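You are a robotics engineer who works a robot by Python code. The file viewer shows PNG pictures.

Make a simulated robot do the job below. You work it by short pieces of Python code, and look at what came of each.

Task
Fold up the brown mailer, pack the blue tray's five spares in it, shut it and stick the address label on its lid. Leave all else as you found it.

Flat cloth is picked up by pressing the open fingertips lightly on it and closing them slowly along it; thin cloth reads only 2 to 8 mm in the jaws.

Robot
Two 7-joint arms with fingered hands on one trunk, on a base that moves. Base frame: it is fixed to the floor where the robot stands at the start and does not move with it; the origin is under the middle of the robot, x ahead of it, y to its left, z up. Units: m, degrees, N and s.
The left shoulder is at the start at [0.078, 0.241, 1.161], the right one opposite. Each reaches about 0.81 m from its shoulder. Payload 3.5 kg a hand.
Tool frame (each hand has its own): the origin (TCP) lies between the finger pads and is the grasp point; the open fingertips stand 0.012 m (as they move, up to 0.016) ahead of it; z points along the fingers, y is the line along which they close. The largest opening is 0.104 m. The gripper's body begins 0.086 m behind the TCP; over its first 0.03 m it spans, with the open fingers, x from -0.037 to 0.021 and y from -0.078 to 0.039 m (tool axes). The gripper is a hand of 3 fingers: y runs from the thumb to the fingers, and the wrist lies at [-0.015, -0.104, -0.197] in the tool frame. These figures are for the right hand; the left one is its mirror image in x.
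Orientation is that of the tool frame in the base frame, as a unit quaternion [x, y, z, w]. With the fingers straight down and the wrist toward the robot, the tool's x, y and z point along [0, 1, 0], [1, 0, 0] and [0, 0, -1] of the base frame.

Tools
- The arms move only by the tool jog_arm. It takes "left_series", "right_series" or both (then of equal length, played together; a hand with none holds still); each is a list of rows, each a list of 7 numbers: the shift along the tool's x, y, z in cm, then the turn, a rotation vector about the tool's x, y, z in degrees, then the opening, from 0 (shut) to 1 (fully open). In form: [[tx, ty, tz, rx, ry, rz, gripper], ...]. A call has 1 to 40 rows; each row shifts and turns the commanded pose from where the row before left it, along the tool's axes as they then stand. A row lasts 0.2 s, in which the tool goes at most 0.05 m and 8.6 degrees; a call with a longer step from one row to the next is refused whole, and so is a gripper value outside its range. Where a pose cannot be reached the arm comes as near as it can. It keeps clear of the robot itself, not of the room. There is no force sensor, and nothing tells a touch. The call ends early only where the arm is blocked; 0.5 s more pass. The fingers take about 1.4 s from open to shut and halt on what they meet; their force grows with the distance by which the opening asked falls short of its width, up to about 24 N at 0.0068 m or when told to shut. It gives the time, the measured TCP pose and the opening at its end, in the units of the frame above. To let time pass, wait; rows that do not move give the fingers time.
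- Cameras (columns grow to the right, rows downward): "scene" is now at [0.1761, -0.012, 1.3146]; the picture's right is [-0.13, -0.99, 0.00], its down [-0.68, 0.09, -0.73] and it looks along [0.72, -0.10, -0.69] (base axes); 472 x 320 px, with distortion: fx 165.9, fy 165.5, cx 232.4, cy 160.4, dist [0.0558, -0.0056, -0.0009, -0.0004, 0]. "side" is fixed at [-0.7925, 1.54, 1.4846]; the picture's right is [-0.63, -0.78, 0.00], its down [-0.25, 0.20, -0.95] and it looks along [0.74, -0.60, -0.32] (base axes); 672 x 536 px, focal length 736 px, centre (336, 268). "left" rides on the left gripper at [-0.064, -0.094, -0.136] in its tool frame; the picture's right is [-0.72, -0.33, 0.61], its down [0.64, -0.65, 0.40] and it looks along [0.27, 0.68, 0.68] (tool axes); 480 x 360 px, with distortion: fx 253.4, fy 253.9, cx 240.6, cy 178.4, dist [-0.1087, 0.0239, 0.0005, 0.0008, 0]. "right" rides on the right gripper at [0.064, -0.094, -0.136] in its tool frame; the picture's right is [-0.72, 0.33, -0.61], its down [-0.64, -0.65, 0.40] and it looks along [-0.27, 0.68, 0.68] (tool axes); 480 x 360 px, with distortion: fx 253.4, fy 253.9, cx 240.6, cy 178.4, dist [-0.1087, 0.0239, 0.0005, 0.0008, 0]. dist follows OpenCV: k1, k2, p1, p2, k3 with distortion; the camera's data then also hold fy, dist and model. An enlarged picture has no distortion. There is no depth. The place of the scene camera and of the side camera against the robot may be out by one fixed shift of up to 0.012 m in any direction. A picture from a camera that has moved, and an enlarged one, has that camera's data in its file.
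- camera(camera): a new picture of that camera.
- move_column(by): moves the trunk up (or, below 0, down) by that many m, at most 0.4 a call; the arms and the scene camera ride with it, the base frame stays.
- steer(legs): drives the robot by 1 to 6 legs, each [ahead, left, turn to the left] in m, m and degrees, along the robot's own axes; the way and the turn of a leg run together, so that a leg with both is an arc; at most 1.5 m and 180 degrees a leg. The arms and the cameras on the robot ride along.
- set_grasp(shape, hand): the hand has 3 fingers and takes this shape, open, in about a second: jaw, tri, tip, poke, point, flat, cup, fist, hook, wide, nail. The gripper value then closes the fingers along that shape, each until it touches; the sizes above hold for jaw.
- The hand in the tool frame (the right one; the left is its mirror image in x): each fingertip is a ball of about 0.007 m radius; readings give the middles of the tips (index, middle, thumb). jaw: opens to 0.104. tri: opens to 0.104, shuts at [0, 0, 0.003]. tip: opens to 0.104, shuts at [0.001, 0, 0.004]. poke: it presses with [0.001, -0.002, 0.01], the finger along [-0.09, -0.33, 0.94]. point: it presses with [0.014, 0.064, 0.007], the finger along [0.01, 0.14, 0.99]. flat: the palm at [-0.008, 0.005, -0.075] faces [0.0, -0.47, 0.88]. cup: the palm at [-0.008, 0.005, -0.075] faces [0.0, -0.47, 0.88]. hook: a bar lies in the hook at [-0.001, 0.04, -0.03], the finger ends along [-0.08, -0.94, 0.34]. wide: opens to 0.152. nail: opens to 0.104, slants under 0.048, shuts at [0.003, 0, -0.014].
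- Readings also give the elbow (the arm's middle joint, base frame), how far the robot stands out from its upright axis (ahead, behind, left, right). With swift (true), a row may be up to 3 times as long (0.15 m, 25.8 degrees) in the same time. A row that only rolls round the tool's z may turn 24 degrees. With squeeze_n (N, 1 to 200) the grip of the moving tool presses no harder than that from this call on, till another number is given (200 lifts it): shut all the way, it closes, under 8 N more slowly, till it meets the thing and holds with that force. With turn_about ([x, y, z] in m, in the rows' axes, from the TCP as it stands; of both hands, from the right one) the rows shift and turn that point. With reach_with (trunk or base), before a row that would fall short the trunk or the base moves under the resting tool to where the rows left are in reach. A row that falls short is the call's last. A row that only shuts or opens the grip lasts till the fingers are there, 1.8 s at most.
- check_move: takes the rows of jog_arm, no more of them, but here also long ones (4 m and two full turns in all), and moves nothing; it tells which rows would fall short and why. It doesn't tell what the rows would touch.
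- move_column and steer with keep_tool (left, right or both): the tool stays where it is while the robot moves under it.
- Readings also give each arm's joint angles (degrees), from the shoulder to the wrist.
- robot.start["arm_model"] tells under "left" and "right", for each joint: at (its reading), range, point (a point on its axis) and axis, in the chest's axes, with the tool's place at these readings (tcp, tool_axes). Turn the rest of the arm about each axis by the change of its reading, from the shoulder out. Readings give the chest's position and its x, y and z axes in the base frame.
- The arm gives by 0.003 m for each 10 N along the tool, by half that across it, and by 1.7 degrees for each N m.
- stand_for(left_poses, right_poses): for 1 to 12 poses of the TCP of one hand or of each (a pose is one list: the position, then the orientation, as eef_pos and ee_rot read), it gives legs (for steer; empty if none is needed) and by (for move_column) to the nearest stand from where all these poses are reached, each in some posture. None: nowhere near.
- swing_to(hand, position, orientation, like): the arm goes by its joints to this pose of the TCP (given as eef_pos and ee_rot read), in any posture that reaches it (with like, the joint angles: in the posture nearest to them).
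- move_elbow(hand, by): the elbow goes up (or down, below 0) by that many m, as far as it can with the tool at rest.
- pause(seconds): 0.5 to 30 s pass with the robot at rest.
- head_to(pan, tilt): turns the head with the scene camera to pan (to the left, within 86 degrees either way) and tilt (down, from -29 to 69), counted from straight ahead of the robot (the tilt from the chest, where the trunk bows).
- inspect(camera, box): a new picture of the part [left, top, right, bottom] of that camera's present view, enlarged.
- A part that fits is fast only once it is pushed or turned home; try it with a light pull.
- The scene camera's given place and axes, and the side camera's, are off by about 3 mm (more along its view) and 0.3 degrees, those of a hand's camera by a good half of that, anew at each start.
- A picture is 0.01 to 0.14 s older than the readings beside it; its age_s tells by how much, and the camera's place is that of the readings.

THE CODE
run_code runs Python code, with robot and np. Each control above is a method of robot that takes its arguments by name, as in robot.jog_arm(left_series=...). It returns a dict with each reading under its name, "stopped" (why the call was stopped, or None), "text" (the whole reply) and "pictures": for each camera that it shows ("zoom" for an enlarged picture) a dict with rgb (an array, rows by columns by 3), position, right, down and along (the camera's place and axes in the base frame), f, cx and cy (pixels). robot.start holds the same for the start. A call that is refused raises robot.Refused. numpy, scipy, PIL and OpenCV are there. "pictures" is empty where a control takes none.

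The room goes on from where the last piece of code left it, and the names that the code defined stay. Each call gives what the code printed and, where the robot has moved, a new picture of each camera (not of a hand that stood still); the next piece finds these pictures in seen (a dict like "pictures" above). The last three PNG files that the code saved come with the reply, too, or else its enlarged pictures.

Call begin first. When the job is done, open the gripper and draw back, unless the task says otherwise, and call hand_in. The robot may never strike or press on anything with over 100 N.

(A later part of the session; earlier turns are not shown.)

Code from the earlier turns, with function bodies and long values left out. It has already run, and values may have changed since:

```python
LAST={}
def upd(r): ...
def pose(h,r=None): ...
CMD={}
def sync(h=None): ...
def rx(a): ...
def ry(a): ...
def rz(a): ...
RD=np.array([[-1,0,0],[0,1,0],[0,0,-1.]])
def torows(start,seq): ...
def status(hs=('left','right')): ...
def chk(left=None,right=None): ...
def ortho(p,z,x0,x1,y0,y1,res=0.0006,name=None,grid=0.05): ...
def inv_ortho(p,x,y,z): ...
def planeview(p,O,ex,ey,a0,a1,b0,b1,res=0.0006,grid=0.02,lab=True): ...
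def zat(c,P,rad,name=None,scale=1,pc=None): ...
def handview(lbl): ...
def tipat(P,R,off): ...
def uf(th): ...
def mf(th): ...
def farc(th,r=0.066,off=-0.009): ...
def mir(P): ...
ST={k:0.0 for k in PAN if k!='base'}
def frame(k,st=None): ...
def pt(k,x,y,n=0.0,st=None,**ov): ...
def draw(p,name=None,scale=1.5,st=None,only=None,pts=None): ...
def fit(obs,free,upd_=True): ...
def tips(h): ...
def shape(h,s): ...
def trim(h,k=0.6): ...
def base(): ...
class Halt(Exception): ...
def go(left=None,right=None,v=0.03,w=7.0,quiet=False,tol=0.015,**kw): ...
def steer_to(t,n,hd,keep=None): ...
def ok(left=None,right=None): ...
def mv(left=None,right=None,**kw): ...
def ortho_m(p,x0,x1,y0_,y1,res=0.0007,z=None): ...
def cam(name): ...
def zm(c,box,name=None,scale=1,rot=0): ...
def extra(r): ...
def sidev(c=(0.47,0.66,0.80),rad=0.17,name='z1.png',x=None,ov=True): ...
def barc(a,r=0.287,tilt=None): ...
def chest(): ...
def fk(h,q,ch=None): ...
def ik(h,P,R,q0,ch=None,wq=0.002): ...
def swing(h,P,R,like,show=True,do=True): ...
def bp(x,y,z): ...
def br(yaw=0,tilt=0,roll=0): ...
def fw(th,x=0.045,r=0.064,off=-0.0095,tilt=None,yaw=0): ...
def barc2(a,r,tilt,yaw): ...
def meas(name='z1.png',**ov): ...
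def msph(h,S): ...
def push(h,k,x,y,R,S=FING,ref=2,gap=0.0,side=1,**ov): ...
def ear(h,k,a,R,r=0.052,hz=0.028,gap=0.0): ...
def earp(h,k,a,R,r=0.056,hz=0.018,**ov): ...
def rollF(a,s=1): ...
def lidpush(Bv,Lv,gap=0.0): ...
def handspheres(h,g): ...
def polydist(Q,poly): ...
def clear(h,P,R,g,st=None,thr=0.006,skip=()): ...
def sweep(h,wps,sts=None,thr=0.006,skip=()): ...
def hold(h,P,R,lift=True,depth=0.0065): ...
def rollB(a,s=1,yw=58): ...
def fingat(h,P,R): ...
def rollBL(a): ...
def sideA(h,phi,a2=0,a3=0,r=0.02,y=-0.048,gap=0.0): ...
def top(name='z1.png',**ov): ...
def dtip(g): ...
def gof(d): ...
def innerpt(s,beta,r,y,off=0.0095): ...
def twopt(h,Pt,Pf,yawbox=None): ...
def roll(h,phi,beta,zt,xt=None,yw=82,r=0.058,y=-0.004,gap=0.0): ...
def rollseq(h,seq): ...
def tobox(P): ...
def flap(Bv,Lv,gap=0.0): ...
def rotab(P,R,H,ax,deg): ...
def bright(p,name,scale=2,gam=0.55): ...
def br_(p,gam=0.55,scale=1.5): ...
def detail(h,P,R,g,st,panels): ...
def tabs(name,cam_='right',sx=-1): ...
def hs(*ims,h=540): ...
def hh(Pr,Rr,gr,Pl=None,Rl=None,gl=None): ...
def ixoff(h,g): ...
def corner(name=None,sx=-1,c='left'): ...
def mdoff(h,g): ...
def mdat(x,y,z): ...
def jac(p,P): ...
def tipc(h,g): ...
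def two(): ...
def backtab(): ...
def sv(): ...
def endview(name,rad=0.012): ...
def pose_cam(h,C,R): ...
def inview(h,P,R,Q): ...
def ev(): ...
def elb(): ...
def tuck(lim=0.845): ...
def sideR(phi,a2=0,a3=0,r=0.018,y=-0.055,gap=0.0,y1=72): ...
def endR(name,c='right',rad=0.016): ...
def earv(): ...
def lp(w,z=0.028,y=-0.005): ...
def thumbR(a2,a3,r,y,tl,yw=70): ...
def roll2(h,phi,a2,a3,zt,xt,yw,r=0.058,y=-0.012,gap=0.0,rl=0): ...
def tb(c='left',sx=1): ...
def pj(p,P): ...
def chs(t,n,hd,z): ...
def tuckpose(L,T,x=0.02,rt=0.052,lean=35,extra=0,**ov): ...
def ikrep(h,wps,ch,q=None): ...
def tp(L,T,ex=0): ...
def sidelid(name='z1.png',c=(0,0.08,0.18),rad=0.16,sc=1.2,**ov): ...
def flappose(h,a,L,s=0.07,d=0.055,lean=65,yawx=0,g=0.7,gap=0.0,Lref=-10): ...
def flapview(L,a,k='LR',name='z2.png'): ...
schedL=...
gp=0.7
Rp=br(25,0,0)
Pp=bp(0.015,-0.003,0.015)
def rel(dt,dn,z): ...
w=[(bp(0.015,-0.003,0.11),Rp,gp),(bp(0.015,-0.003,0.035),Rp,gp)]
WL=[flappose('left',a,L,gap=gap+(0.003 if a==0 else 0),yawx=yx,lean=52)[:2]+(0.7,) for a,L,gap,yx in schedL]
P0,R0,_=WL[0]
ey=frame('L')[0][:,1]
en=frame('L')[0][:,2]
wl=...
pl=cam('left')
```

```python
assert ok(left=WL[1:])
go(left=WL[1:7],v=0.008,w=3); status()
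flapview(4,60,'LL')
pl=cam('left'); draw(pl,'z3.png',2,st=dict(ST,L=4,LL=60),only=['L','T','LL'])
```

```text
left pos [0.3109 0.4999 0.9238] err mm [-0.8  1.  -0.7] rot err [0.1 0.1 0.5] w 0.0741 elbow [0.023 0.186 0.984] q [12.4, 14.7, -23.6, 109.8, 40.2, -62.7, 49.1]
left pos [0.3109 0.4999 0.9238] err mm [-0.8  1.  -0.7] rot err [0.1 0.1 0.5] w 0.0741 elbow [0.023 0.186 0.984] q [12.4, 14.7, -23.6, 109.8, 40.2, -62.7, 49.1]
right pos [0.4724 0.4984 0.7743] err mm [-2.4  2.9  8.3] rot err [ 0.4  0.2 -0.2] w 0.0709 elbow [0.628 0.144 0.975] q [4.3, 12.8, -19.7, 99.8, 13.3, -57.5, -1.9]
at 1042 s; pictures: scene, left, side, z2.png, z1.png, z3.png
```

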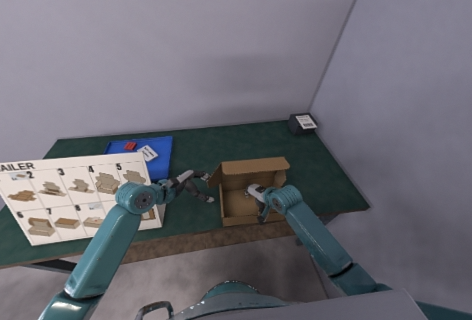

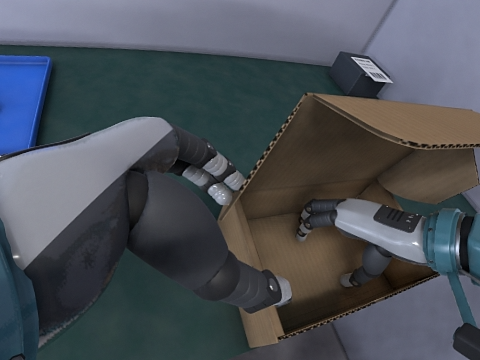

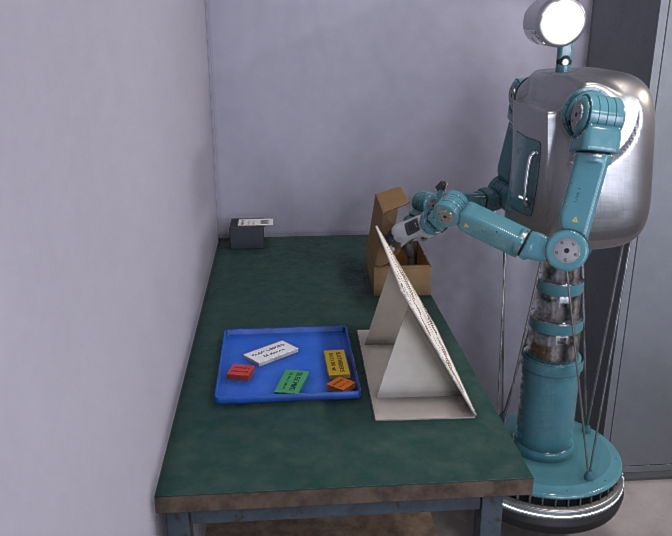

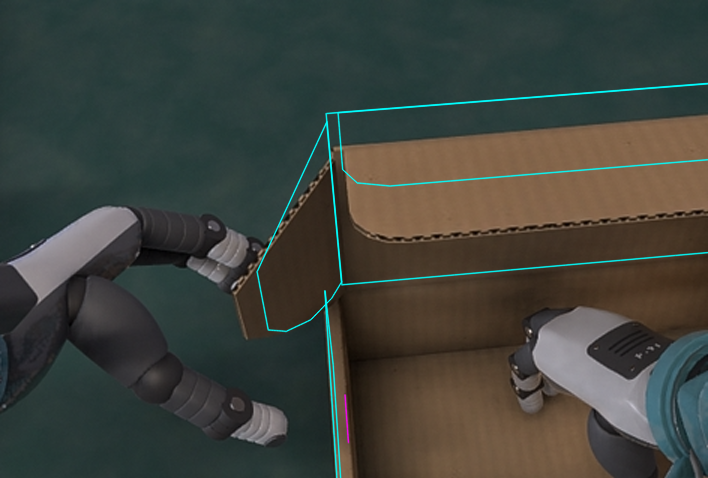

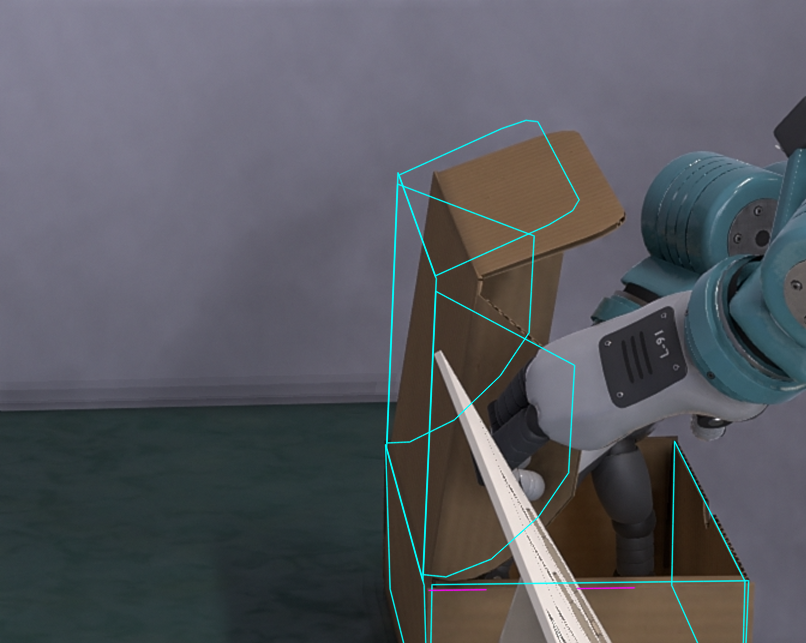

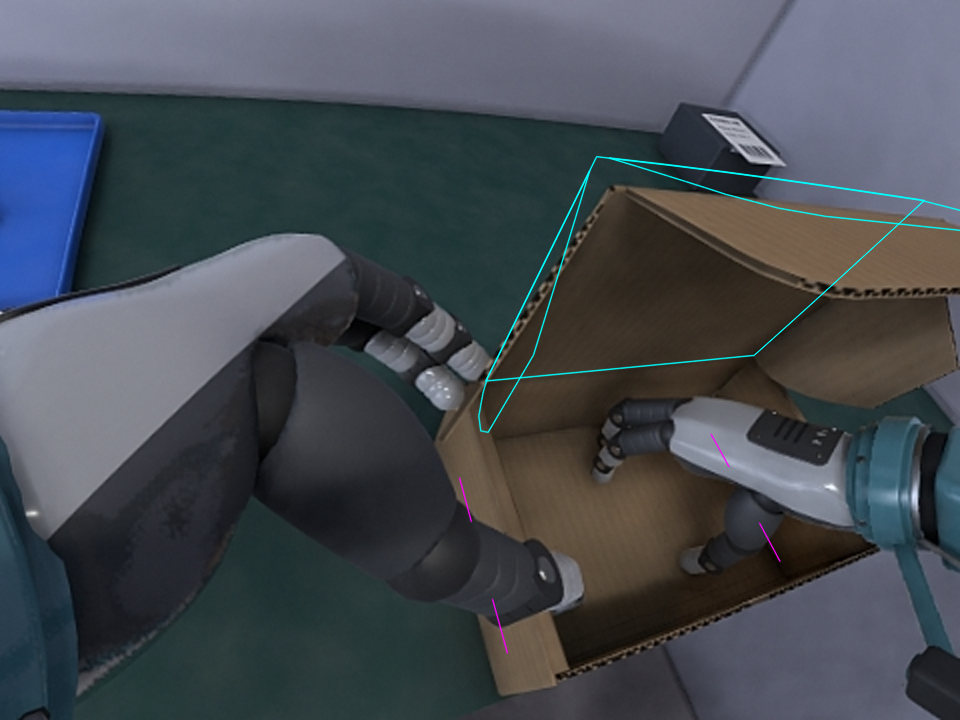

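```python
WL2=[flappose('left',a,L,yawx=yx,lean=52,d=0.05)[:2]+(0.7,) for a,L,yx in [(66,9,-2),(78,6,-4),(90,1,-8),(102,-6,-13),(113,-12,-17)]]
print([hh(*pose('right'),gp,p,r,0.7) for p,r,_ in WL2])
assert ok(left=WL2)
go(left=WL2,v=0.007,w=3); status()
flapview(-12,113,'LL')
pl=cam('left'); draw(pl,'z3.png',2,st=dict(ST,L=-12,LL=113),only=['L','T','LL'])
```

```text
[(119.2, 'palm', 'ix0'), (110.5, 'cam', 'th0'), (99.3, 'cam', 'th0'), (91.4, 'cam', 'th0'), (82.2, 'palm', 'th0')]
left pos [0.3689 0.5107 0.9365] err mm [-0.9  1.   0.6] rot err [-0.   0.   0.1] w 0.0745 elbow [0.055 0.207 0.982] q [17.5, 10.2, -40.8, 112.6, 8.5, -65.8, 84.0]
left pos [0.3689 0.5107 0.9365] err mm [-0.9  1.   0.6] rot err [-0.   0.   0.1] w 0.0745 elbow [0.055 0.207 0.982] q [17.5, 10.2, -40.8, 112.6, 8.5, -65.8, 84.0]
right pos [0.4725 0.4983 0.7743] err mm [-2.3  2.7  8.3] rot err [ 0.4  0.2 -0.2] w 0.0709 elbow [0.629 0.143 0.976] q [4.3, 12.8, -19.7, 99.7, 13.3, -57.5, -1.9]
at 1045 s; pictures: scene, left, side, z2.png, z1.png, z3.png
```

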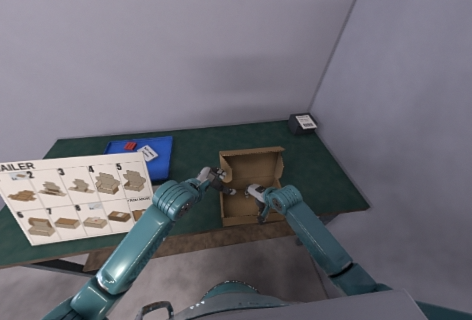

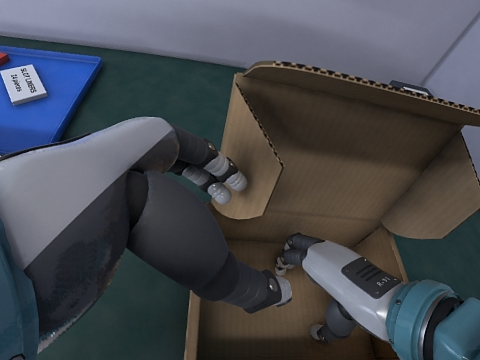

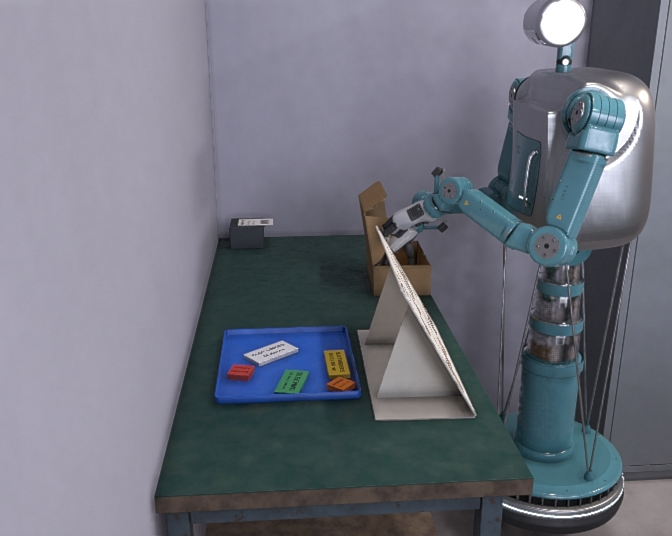

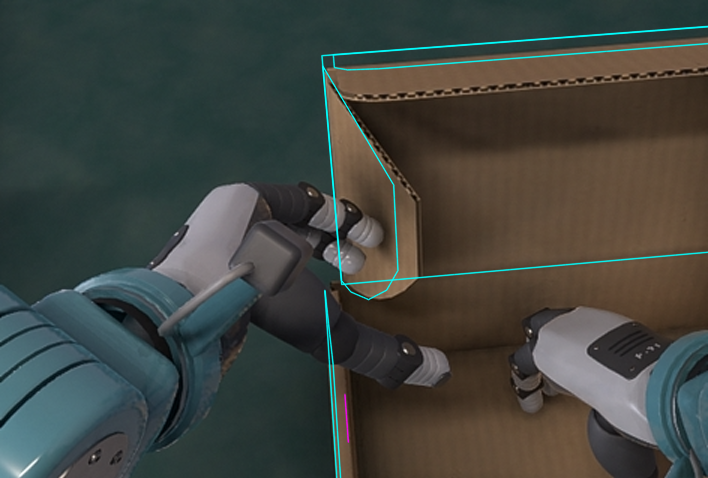

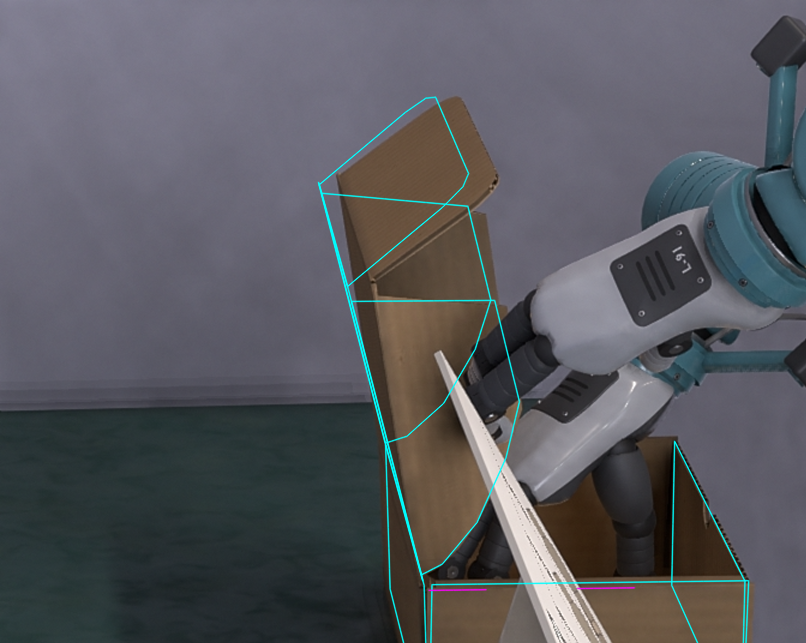

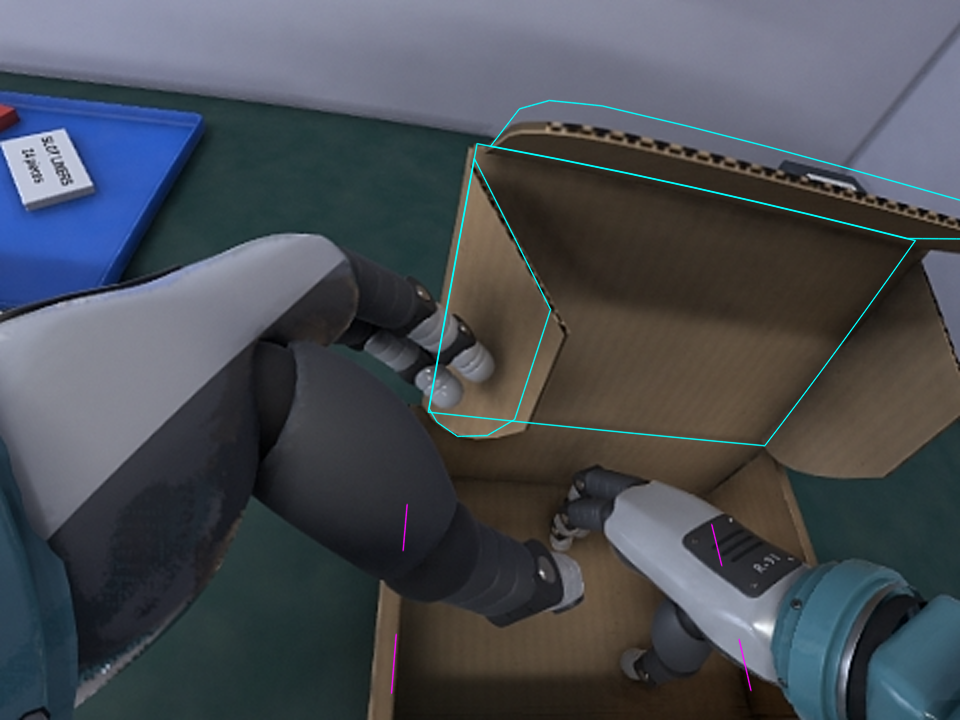

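```python
zS=zat('scene',bp(-0.1,0.06,0.15),0.12); zD=zat('side',bp(0,0.08,0.18),0.16)
sv_=dict(ST)
ST.update(L=-8,LL=120)
obs=[(zS,1.5,418,201,'LL',-0.182,0.275),(zS,1.5,421,277,'LL',-0.182,0.223),(zD,1.2,373,280,'L',-0.11,0.306),(pl,2,565,333,'LL',-0.182,0.275),(pl,2,528,428,'LL',-0.182,0.223),(pl,2,474,148,'L',-0.11,0.306)]
print(fit(obs,['L','LL','x'],False))
draw(zS,'z2.png',1.5,only=['L','T','LL','L1']); draw(pl,'z3.png',2,only=['L','T','LL'])
```

```text
{'L': -7.2469, 'LL': 121.9945, 'x': 0.4597} res mm [-2.  -1.3 -2.4 -0.2  0.4  1.8  2.6  0.2  1.7  1.1  0.2  1.9]
None
at 1045 s; pictures: z2.png, z3.png
```

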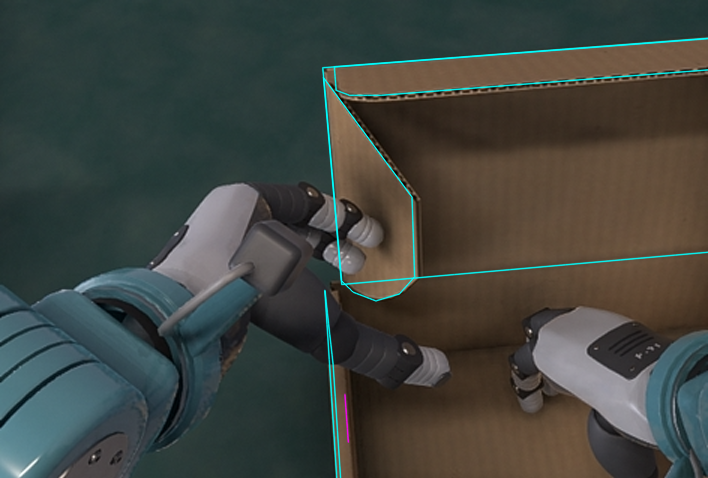

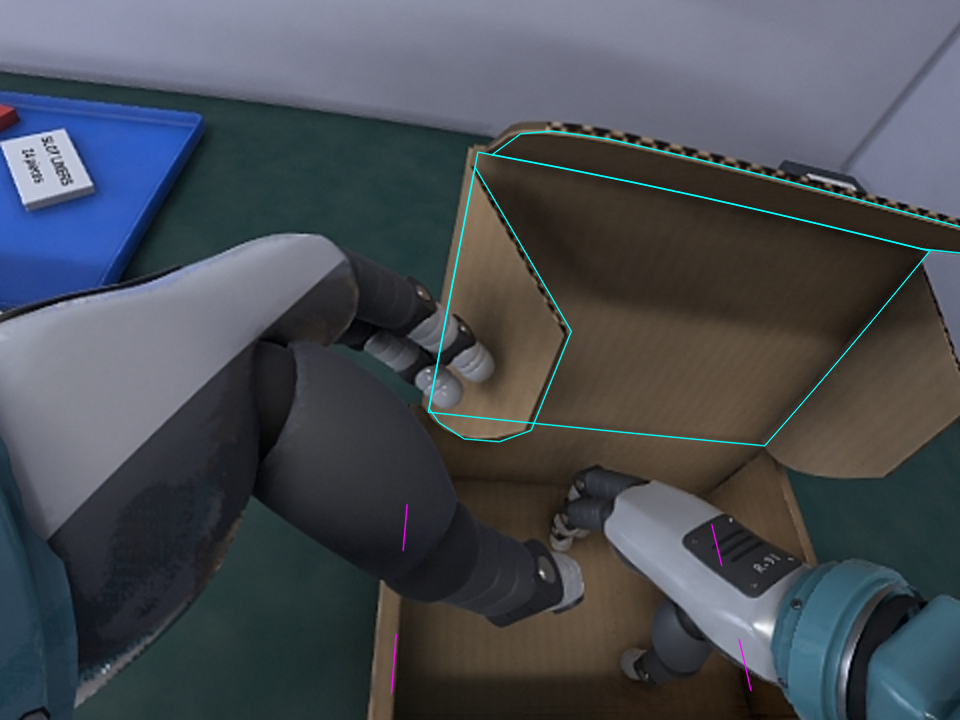

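```python
W3=[flappose('left',a,L,yawx=yx,lean=52,d=0.05)[:2]+(0.7,) for a,L,yx in [(121,-16.5,-20)]]
assert ok(left=W3)
go(left=W3,v=0.003,w=3,quiet=True)
zS=zat('scene',bp(-0.1,0.06,0.15),0.12); draw(zS,'z3.png',1.5,st=dict(ST,L=-12,LL=130),only=['L','T','LL','L1'])
W4=[flappose('left',a,L,yawx=yx,lean=52,d=0.05)[:2]+(0.7,) for a,L,yx in [(110,-13,-17),(98,-10,-12),(84,-9,-8),(70,-9,-8)]]
assert ok(left=W4)
go(left=W4,v=0.008,w=4); upd(robot.pause(seconds=1.0))
ST.update(L=-12,LL=93)
za=zat('left',pt('LL',-0.14,0.25).reshape(3),0.085)
zb=zat('scene',pt('LL',-0.14,0.24).reshape(3),0.075)
draw(za,'z1.png',2,only=['L','T','LL','L1','L2']); draw(zb,'z2.png',2,only=['L','T','LL','L1','L2'])
```

```text
left pos [0.3258 0.5127 0.9327] err mm [-1.1 -1.6  0.1] rot err [0.3 0.  0.1] w 0.0745 elbow [-0.028  0.236  1.015] q [25.4, 27.0, -45.7, 111.7, 28.7, -54.0, 82.0]
at 1049 s; pictures: scene, left, side, z3.png, z1.png, z2.png
```

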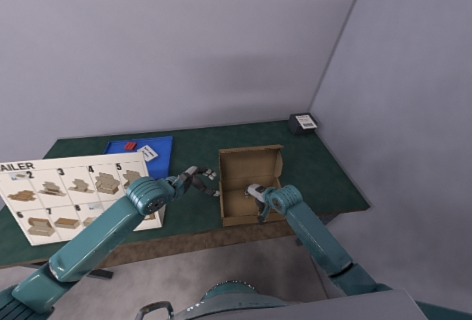

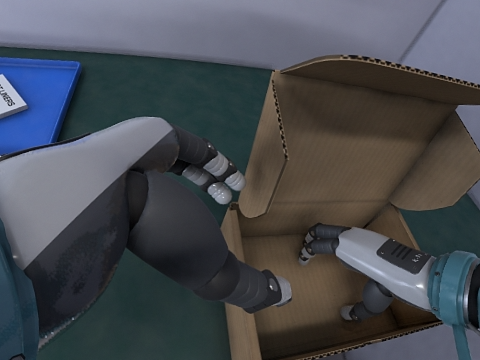

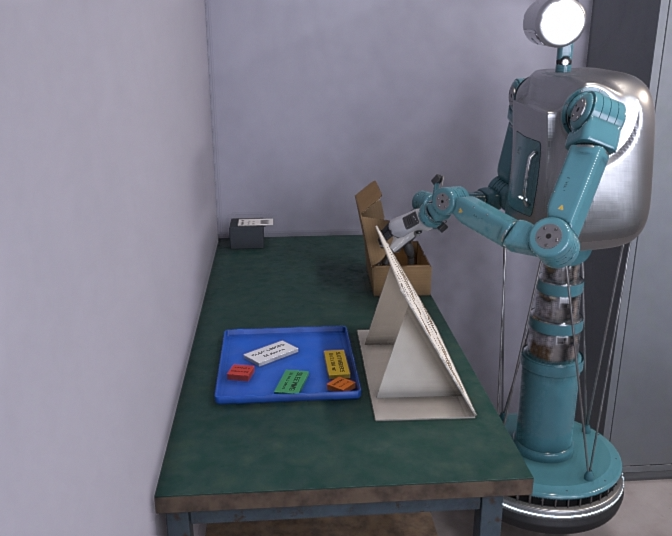

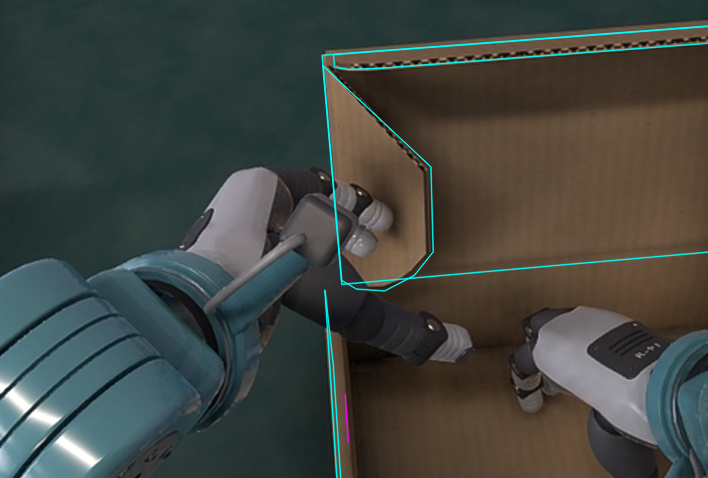

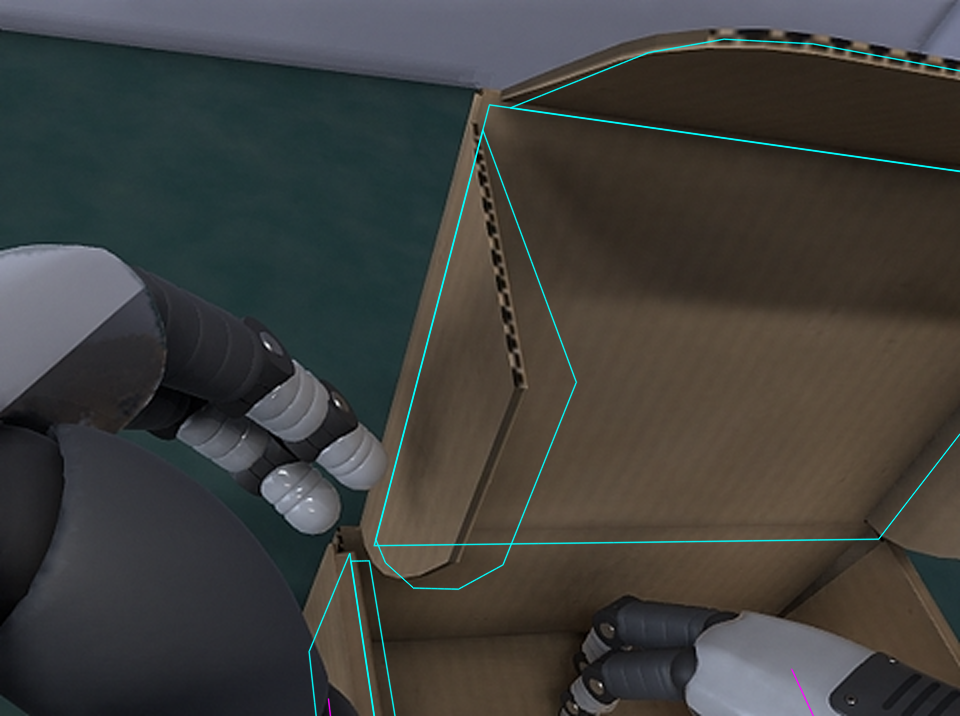

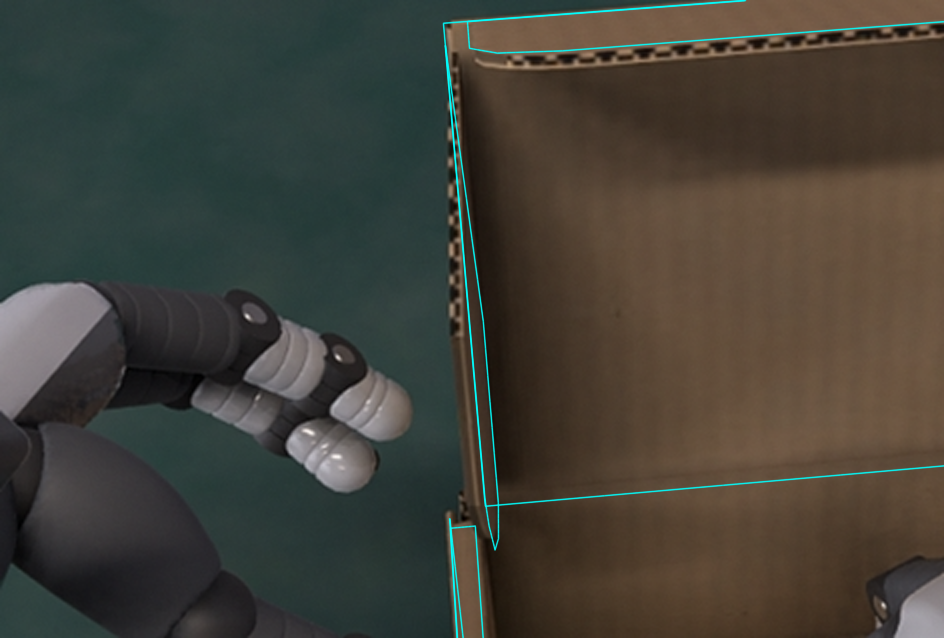

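```python
ST.update(LL=86)
W3=[flappose('left',a,L,yawx=yx,lean=52,d=0.055)[:2]+(0.7,) for a,L,yx in [(75,-12,-8),(88,-12,-10),(102,-12,-14),(115,-13,-18),(125,-15,-21),(131,-17.5,-23)]]
print(hh(*pose('right'),gp,W3[-1][0],W3[-1][1],0.7))
assert ok(left=W3)
go(left=W3,v=0.006,w=4)
zS=zat('scene',bp(-0.08,0.07,0.16),0.08); draw(zS,'z2.png',2,st=dict(ST,L=-16,LL=133),only=['L','T','LL','L1'])
pl=cam('left'); draw(pl,'z3.png',2,st=dict(ST,L=-16,LL=133),only=['L','T','LL'])
sidelid(L=-16,LL=133);
```

```text
(59.9, 'cuff', 'th0')
left pos [0.3938 0.5191 0.9371] err mm [ 0.  -0.5 -0.7] rot err [-0.2 -0.3  0.1] w 0.0741 elbow [0.066 0.236 0.992] q [23.4, 8.5, -49.3, 109.2, 0.2, -69.5, 97.8]
at 1052 s; pictures: scene, left, side, z2.png, z3.png, z1.png
```

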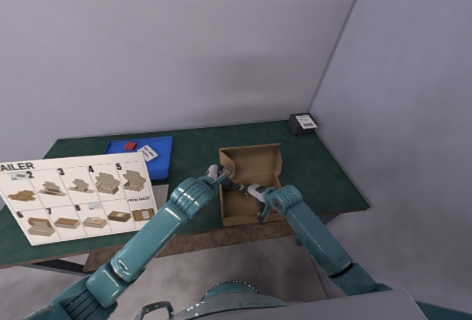

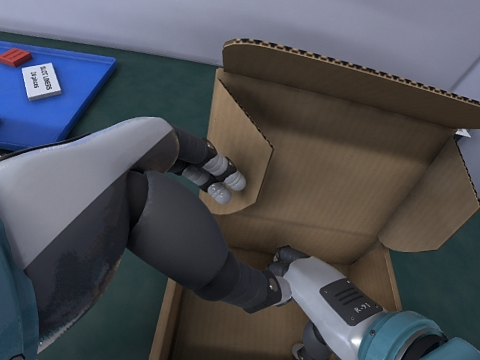

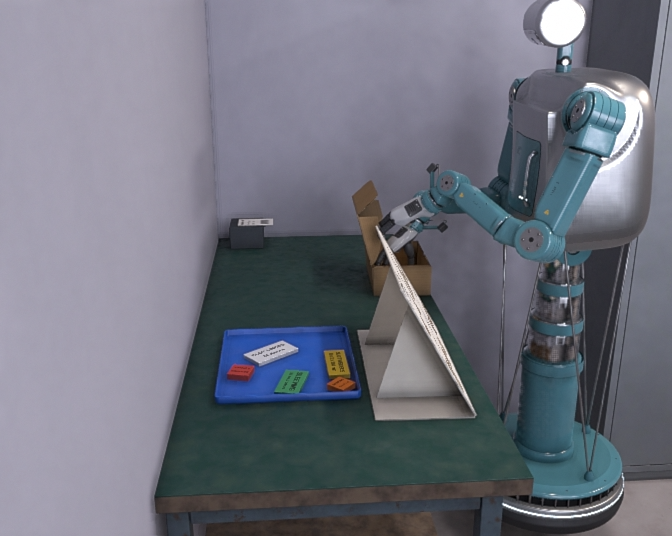

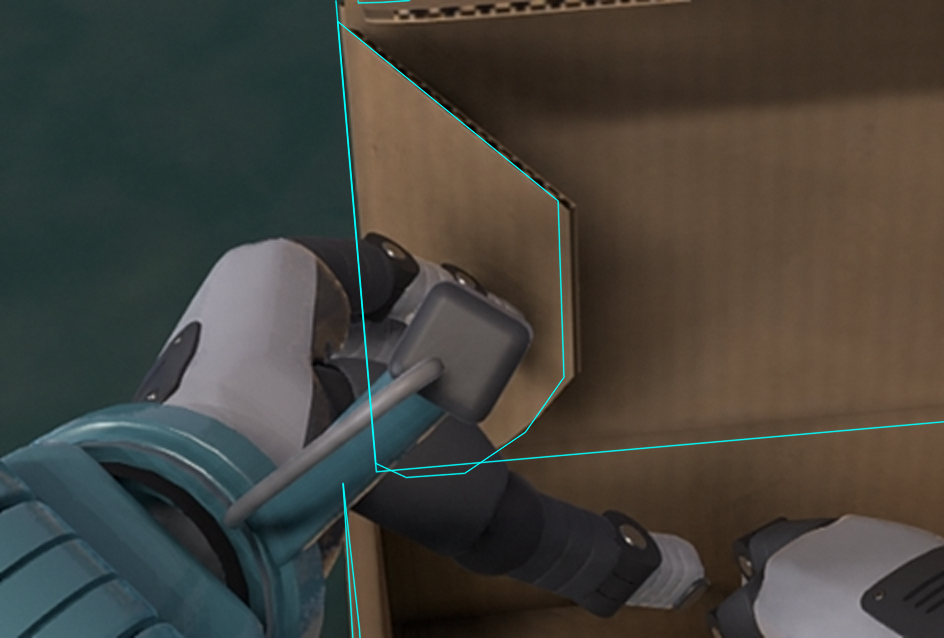

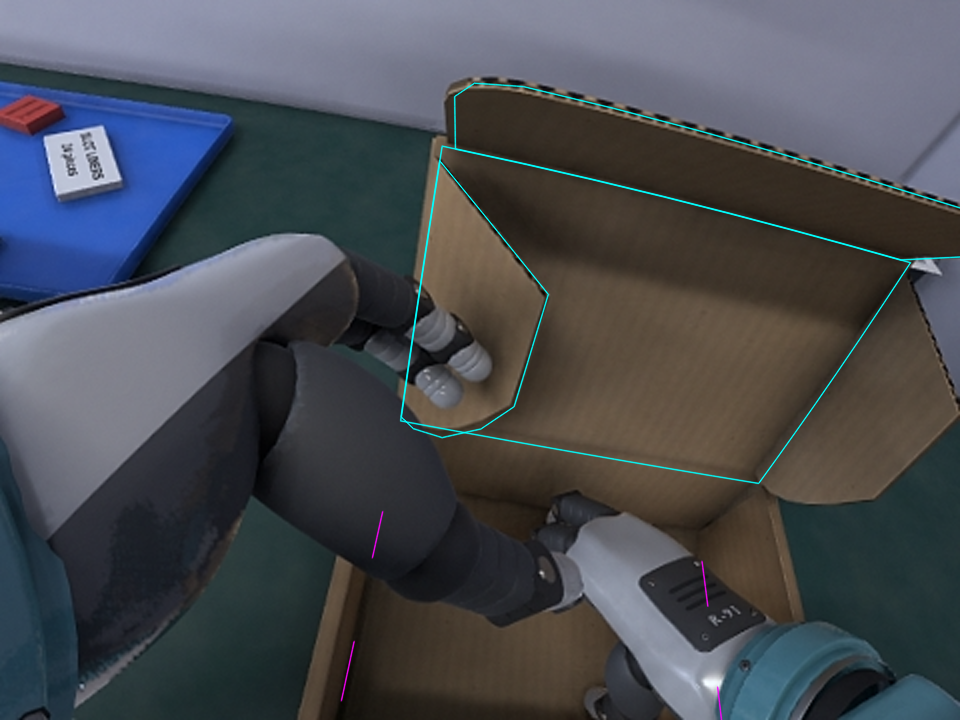

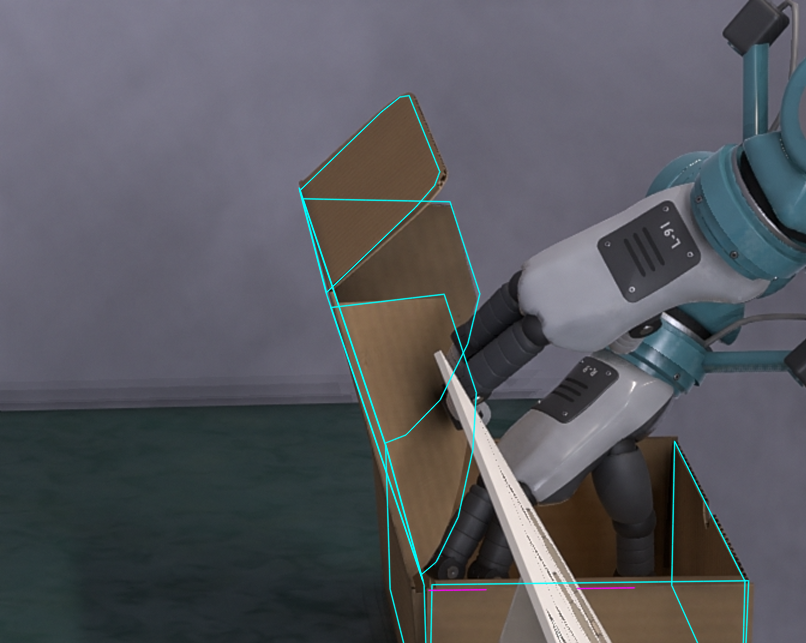

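```python
W4=[flappose('left',a,L,yawx=yx,lean=52,d=0.055)[:2]+(0.7,) for a,L,yx in [(118,-15,-18),(102,-13,-13),(86,-11,-8),(72,-10,-8)]]
assert ok(left=W4)
go(left=W4,v=0.008,w=4); upd(robot.pause(seconds=1.0))
ST.update(L=-14,LL=93)
za=zat('left',pt('LL',-0.14,0.25).reshape(3),0.085)
zb=zat('scene',pt('LL',-0.14,0.24).reshape(3),0.075)
draw(za,'z1.png',2,only=['L','T','LL','L1','L2']); draw(zb,'z2.png',2,only=['L','T','LL','L1','L2'])
```

```text
left pos [0.3273 0.5111 0.9348] err mm [0.7 1.  0.5] rot err [0.3 0.1 0.1] w 0.0743 elbow [-0.034  0.234  1.02 ] q [25.5, 27.4, -46.0, 112.8, 28.3, -54.6, 83.0]
at 1056 s; pictures: scene, left, side, z1.png, z2.png
```

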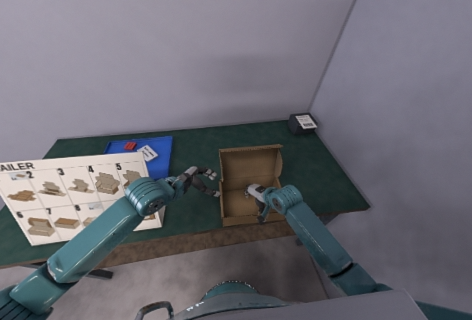

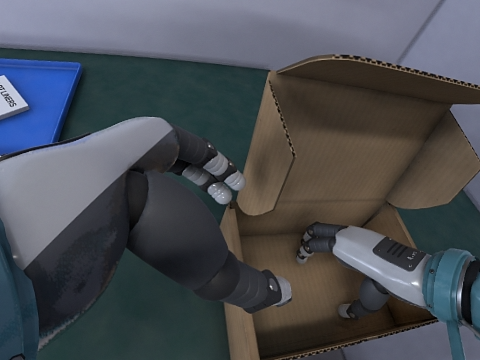

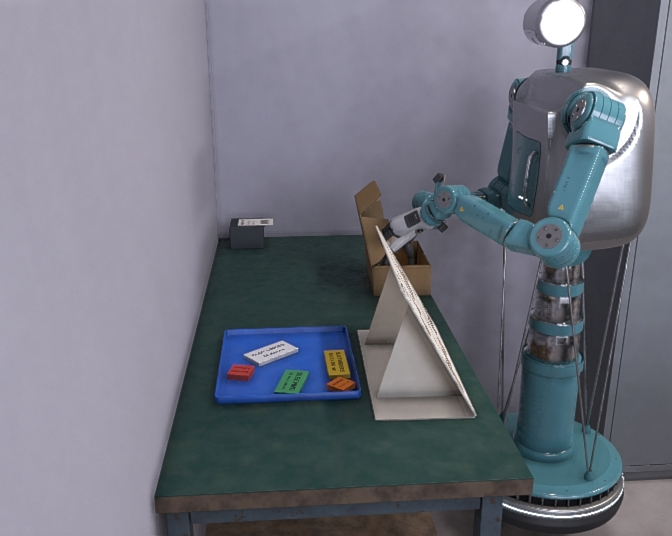

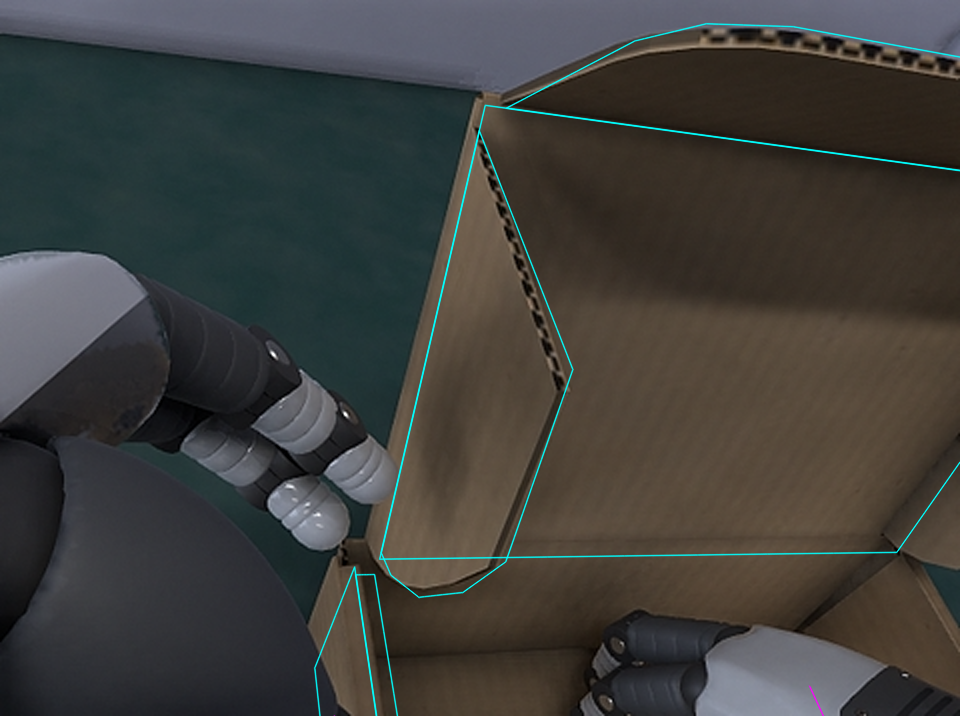

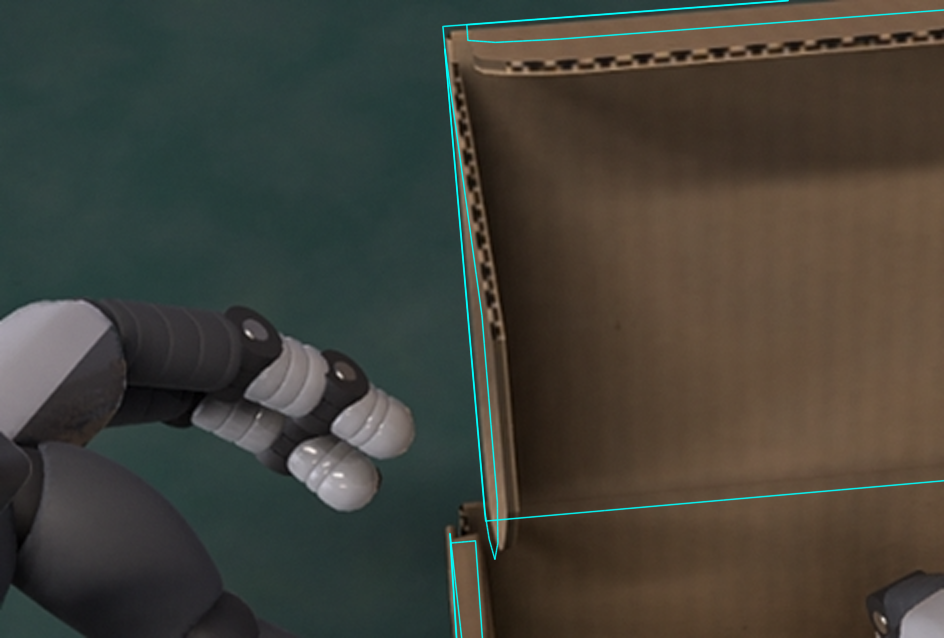

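```python
ST.update(L=-13,LL=93.5,T=65)
def RW(yaw,tilt=0,rl=0): return rz(yaw)@rx(tilt)@ry(rl)@RD
print(np.round(RW(0),2), np.round(br(0)-RW(ST['yaw']),3).max())
PK={'white':(-0.019,0.857,-51),'green':(-0.165,0.813,-194),'green2':(-0.165,0.813,-14),'orange':(-0.186,0.712,-134),'red':(-0.116,0.92,-103),'yellow':(-0.084,0.744,-179)}
def elbowdown(h,P,R,ch,seeds):
    out=[]
    for q0 in seeds:
        q,e=ik(h,P,R,np.array(q0,float),ch); pts=fk(h,q,ch)[2]
        out.append((np.round(q).astype(int).tolist(),round(e,3),np.round(pts[3],2).tolist(),np.round(pts[5],2).tolist()))
    return out
for stand in [(-0.79,0.62,-125,1.22),(-0.79,0.60,-110,1.19)]:
    ch=chs(*stand); print(stand,'shoulder',np.round(ch[0]+ch[1]@np.array([0.02,0.2405,0]),3))
    for k,(t_,n_,yw) in PK.items():
        for z_ in (0.774,0.87):
            print(' ',k,z_,elbowdown('left',np.array([t_,n_,z_]),RW(yw),ch,[[35,25,-10,70,20,-60,10]]))
```

```text
[[-1.  0.  0.]
 [ 0.  1.  0.]
 [ 0.  0. -1.]] 0.0
(-0.79, 0.62, -125, 1.22) shoulder [-0.6    0.781  1.218]
  white 0.774 [([35, 35, 4, 50, -3, -64, 58], np.float64(0.001), [-0.38, 0.84, 1.01], [-0.11, 0.8, 0.97])]
  white 0.87 [([35, 37, 10, 68, -1, -81, 51], np.float64(0.001), [-0.38, 0.86, 1.02], [-0.11, 0.8, 1.07])]
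  green 0.774 [([26, 42, 14, 50, 68, -94, -104], np.float64(0.003), [-0.4, 0.89, 1.02], [-0.13, 0.91, 0.97])]
  green 0.87 [([23, 47, 19, 67, 74, -104, -90], np.float64(0.002), [-0.4, 0.92, 1.03], [-0.13, 0.91, 1.07])]
  green2 0.774 [([21, 16, 15, 84, -27, -102, 86], np.float64(0.001), [-0.47, 0.8, 0.94], [-0.2, 0.72, 0.97])]
  green2 0.87 [([26, 16, 18, 97, -32, -115, 73], np.float64(0.001), [-0.45, 0.79, 0.95], [-0.2, 0.72, 1.07])]
  orange 0.774 [([0, 40, 6, 97, 47, -55, -11], np.float64(0.001), [-0.49, 0.94, 0.99], [-0.25, 0.8, 0.97])]
  orange 0.87 [([2, 40, 16, 110, 48, -74, -8], np.float64(0.001), [-0.48, 0.94, 0.99], [-0.25, 0.8, 1.07])]
  red 0.774 [([-2, 39, 32, 77, 46, -54, -13], np.float64(0.002), [-0.49, 0.95, 0.99], [-0.21, 0.96, 0.97])]
  red 0.87 [([1, 39, 42, 90, 42, -74, -11], np.float64(0.001), [-0.48, 0.95, 0.99], [-0.21, 0.96, 1.07])]
  yellow 0.774 [([58, 37, 12, 12, 51, -77, -105], np.float64(0.309), [-0.33, 0.82, 1.09], [-0.08, 0.85, 0.97])]
  yellow 0.87 [([46, 42, 7, 47, 63, -92, -83], np.float64(0.003), [-0.35, 0.85, 1.06], [-0.07, 0.85, 1.07])]
(-0.79, 0.6, -110, 1.19) shoulder [-0.641  0.802  1.187]
  white 0.774 [([59, 23, -13, 32, -5, -59, 57], np.float64(0.003), [-0.38, 0.83, 1.03], [-0.11, 0.8, 0.97])]
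  white 0.87 [([58, 26, -8, 53, -5, -78, 49], np.float64(0.001), [-0.38, 0.84, 1.03], [-0.11, 0.8, 1.07])]
  green 0.774 [([53, 31, -1, 36, 58, -97, -108], np.float64(0.006), [-0.4, 0.88, 1.02], [-0.13, 0.91, 0.97])]
  green 0.87 [([52, 36, -2, 55, 66, -108, -92], np.float64(0.003), [-0.4, 0.9, 1.03], [-0.13, 0.91, 1.07])]
  green2 0.774 [([36, 11, -2, 75, -27, -103, 86], np.float64(0.002), [-0.47, 0.8, 0.94], [-0.2, 0.72, 0.97])]
  green2 0.87 [([41, 9, 3, 87, -35, -115, 72], np.float64(0.001), [-0.45, 0.78, 0.95], [-0.2, 0.72, 1.07])]
  orange 0.774 [([23, 34, -12, 92, 45, -63, -14], np.float64(0.001), [-0.5, 0.92, 0.95], [-0.25, 0.8, 0.97])]
  orange 0.87 [([29, 38, -9, 103, 48, -78, -8], np.float64(0.001), [-0.47, 0.93, 0.97], [-0.25, 0.8, 1.07])]
  red 0.774 [([22, 41, 6, 72, 44, -57, -11], np.float64(0.001), [-0.49, 0.96, 0.97], [-0.21, 0.96, 0.97])]
  red 0.87 [([25, 45, 11, 84, 44, -73, -5], np.float64(0.001), [-0.48, 0.97, 0.99], [-0.21, 0.96, 1.07])]
  yellow 0.774 [([69, 22, 4, 11, 45, -75, -102], np.float64(1.779), [-0.36, 0.82, 1.08], [-0.1, 0.84, 0.98])]
  yellow 0.87 [([78, 24, 2, 13, 43, -87, -96], np.float64(0.101), [-0.35, 0.83, 1.12], [-0.07, 0.85, 1.07])]
at 1056 s; pictures: none, as the robot has not moved
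```

```python
P,R=CMD['left']
wl=[(P+np.array([-0.03,-0.03,0.01]),R,0.7),(np.array([0.23,0.46,0.95]),RW(-10,5,0),0.7)]
P,R=CMD['right']
wr=[(np.array([P[0],P[1],0.79]),R,gp),(bp(0.015,-0.01,0.11),R,gp),(np.array([0.55,0.45,0.93]),RW(15,5,0),gp)]
print(sweep('left',wl),sweep('right',wr))
assert ok(left=wl) and ok(right=wr)
go(left=wl,v=0.025); go(right=wr[:1],v=0.004,quiet=True); go(right=wr[1:],v=0.02)
zc=zat('scene',bp(0,0.0,0.1),0.19); draw(zc,'z3.png',2)
sidelid();
print(LAST['stands out'])
```

```text
sweep left {}
sweep right {'base': (-0.2, 'md0', 0), 'table': (3.3, 'md0', 0)}
{} {'base': (-0.2, 'md0', 0), 'table': (3.3, 'md0', 0)}
left pos [0.229  0.4612 0.9487] err mm [-1.   1.2 -1.3] rot err [ 0.2 -0.1 -0.1] w 0.0743 elbow [-0.065  0.274  1.061] q [38.4, 35.4, -63.1, 133.4, 10.3, -91.5, 62.0]
right pos [0.5509 0.4515 0.9295] err mm [ 0.9  1.5 -0.5] rot err [-0.  -0.2 -0.1] w 0.0739 elbow [0.681 0.102 0.988] q [-4.5, 21.9, -4.5, 136.8, 19.7, -81.0, 6.3]
[0.461, 0.24, 0.465, 0.415]
at 1063 s; pictures: scene, right, left, side, z3.png, z1.png
```

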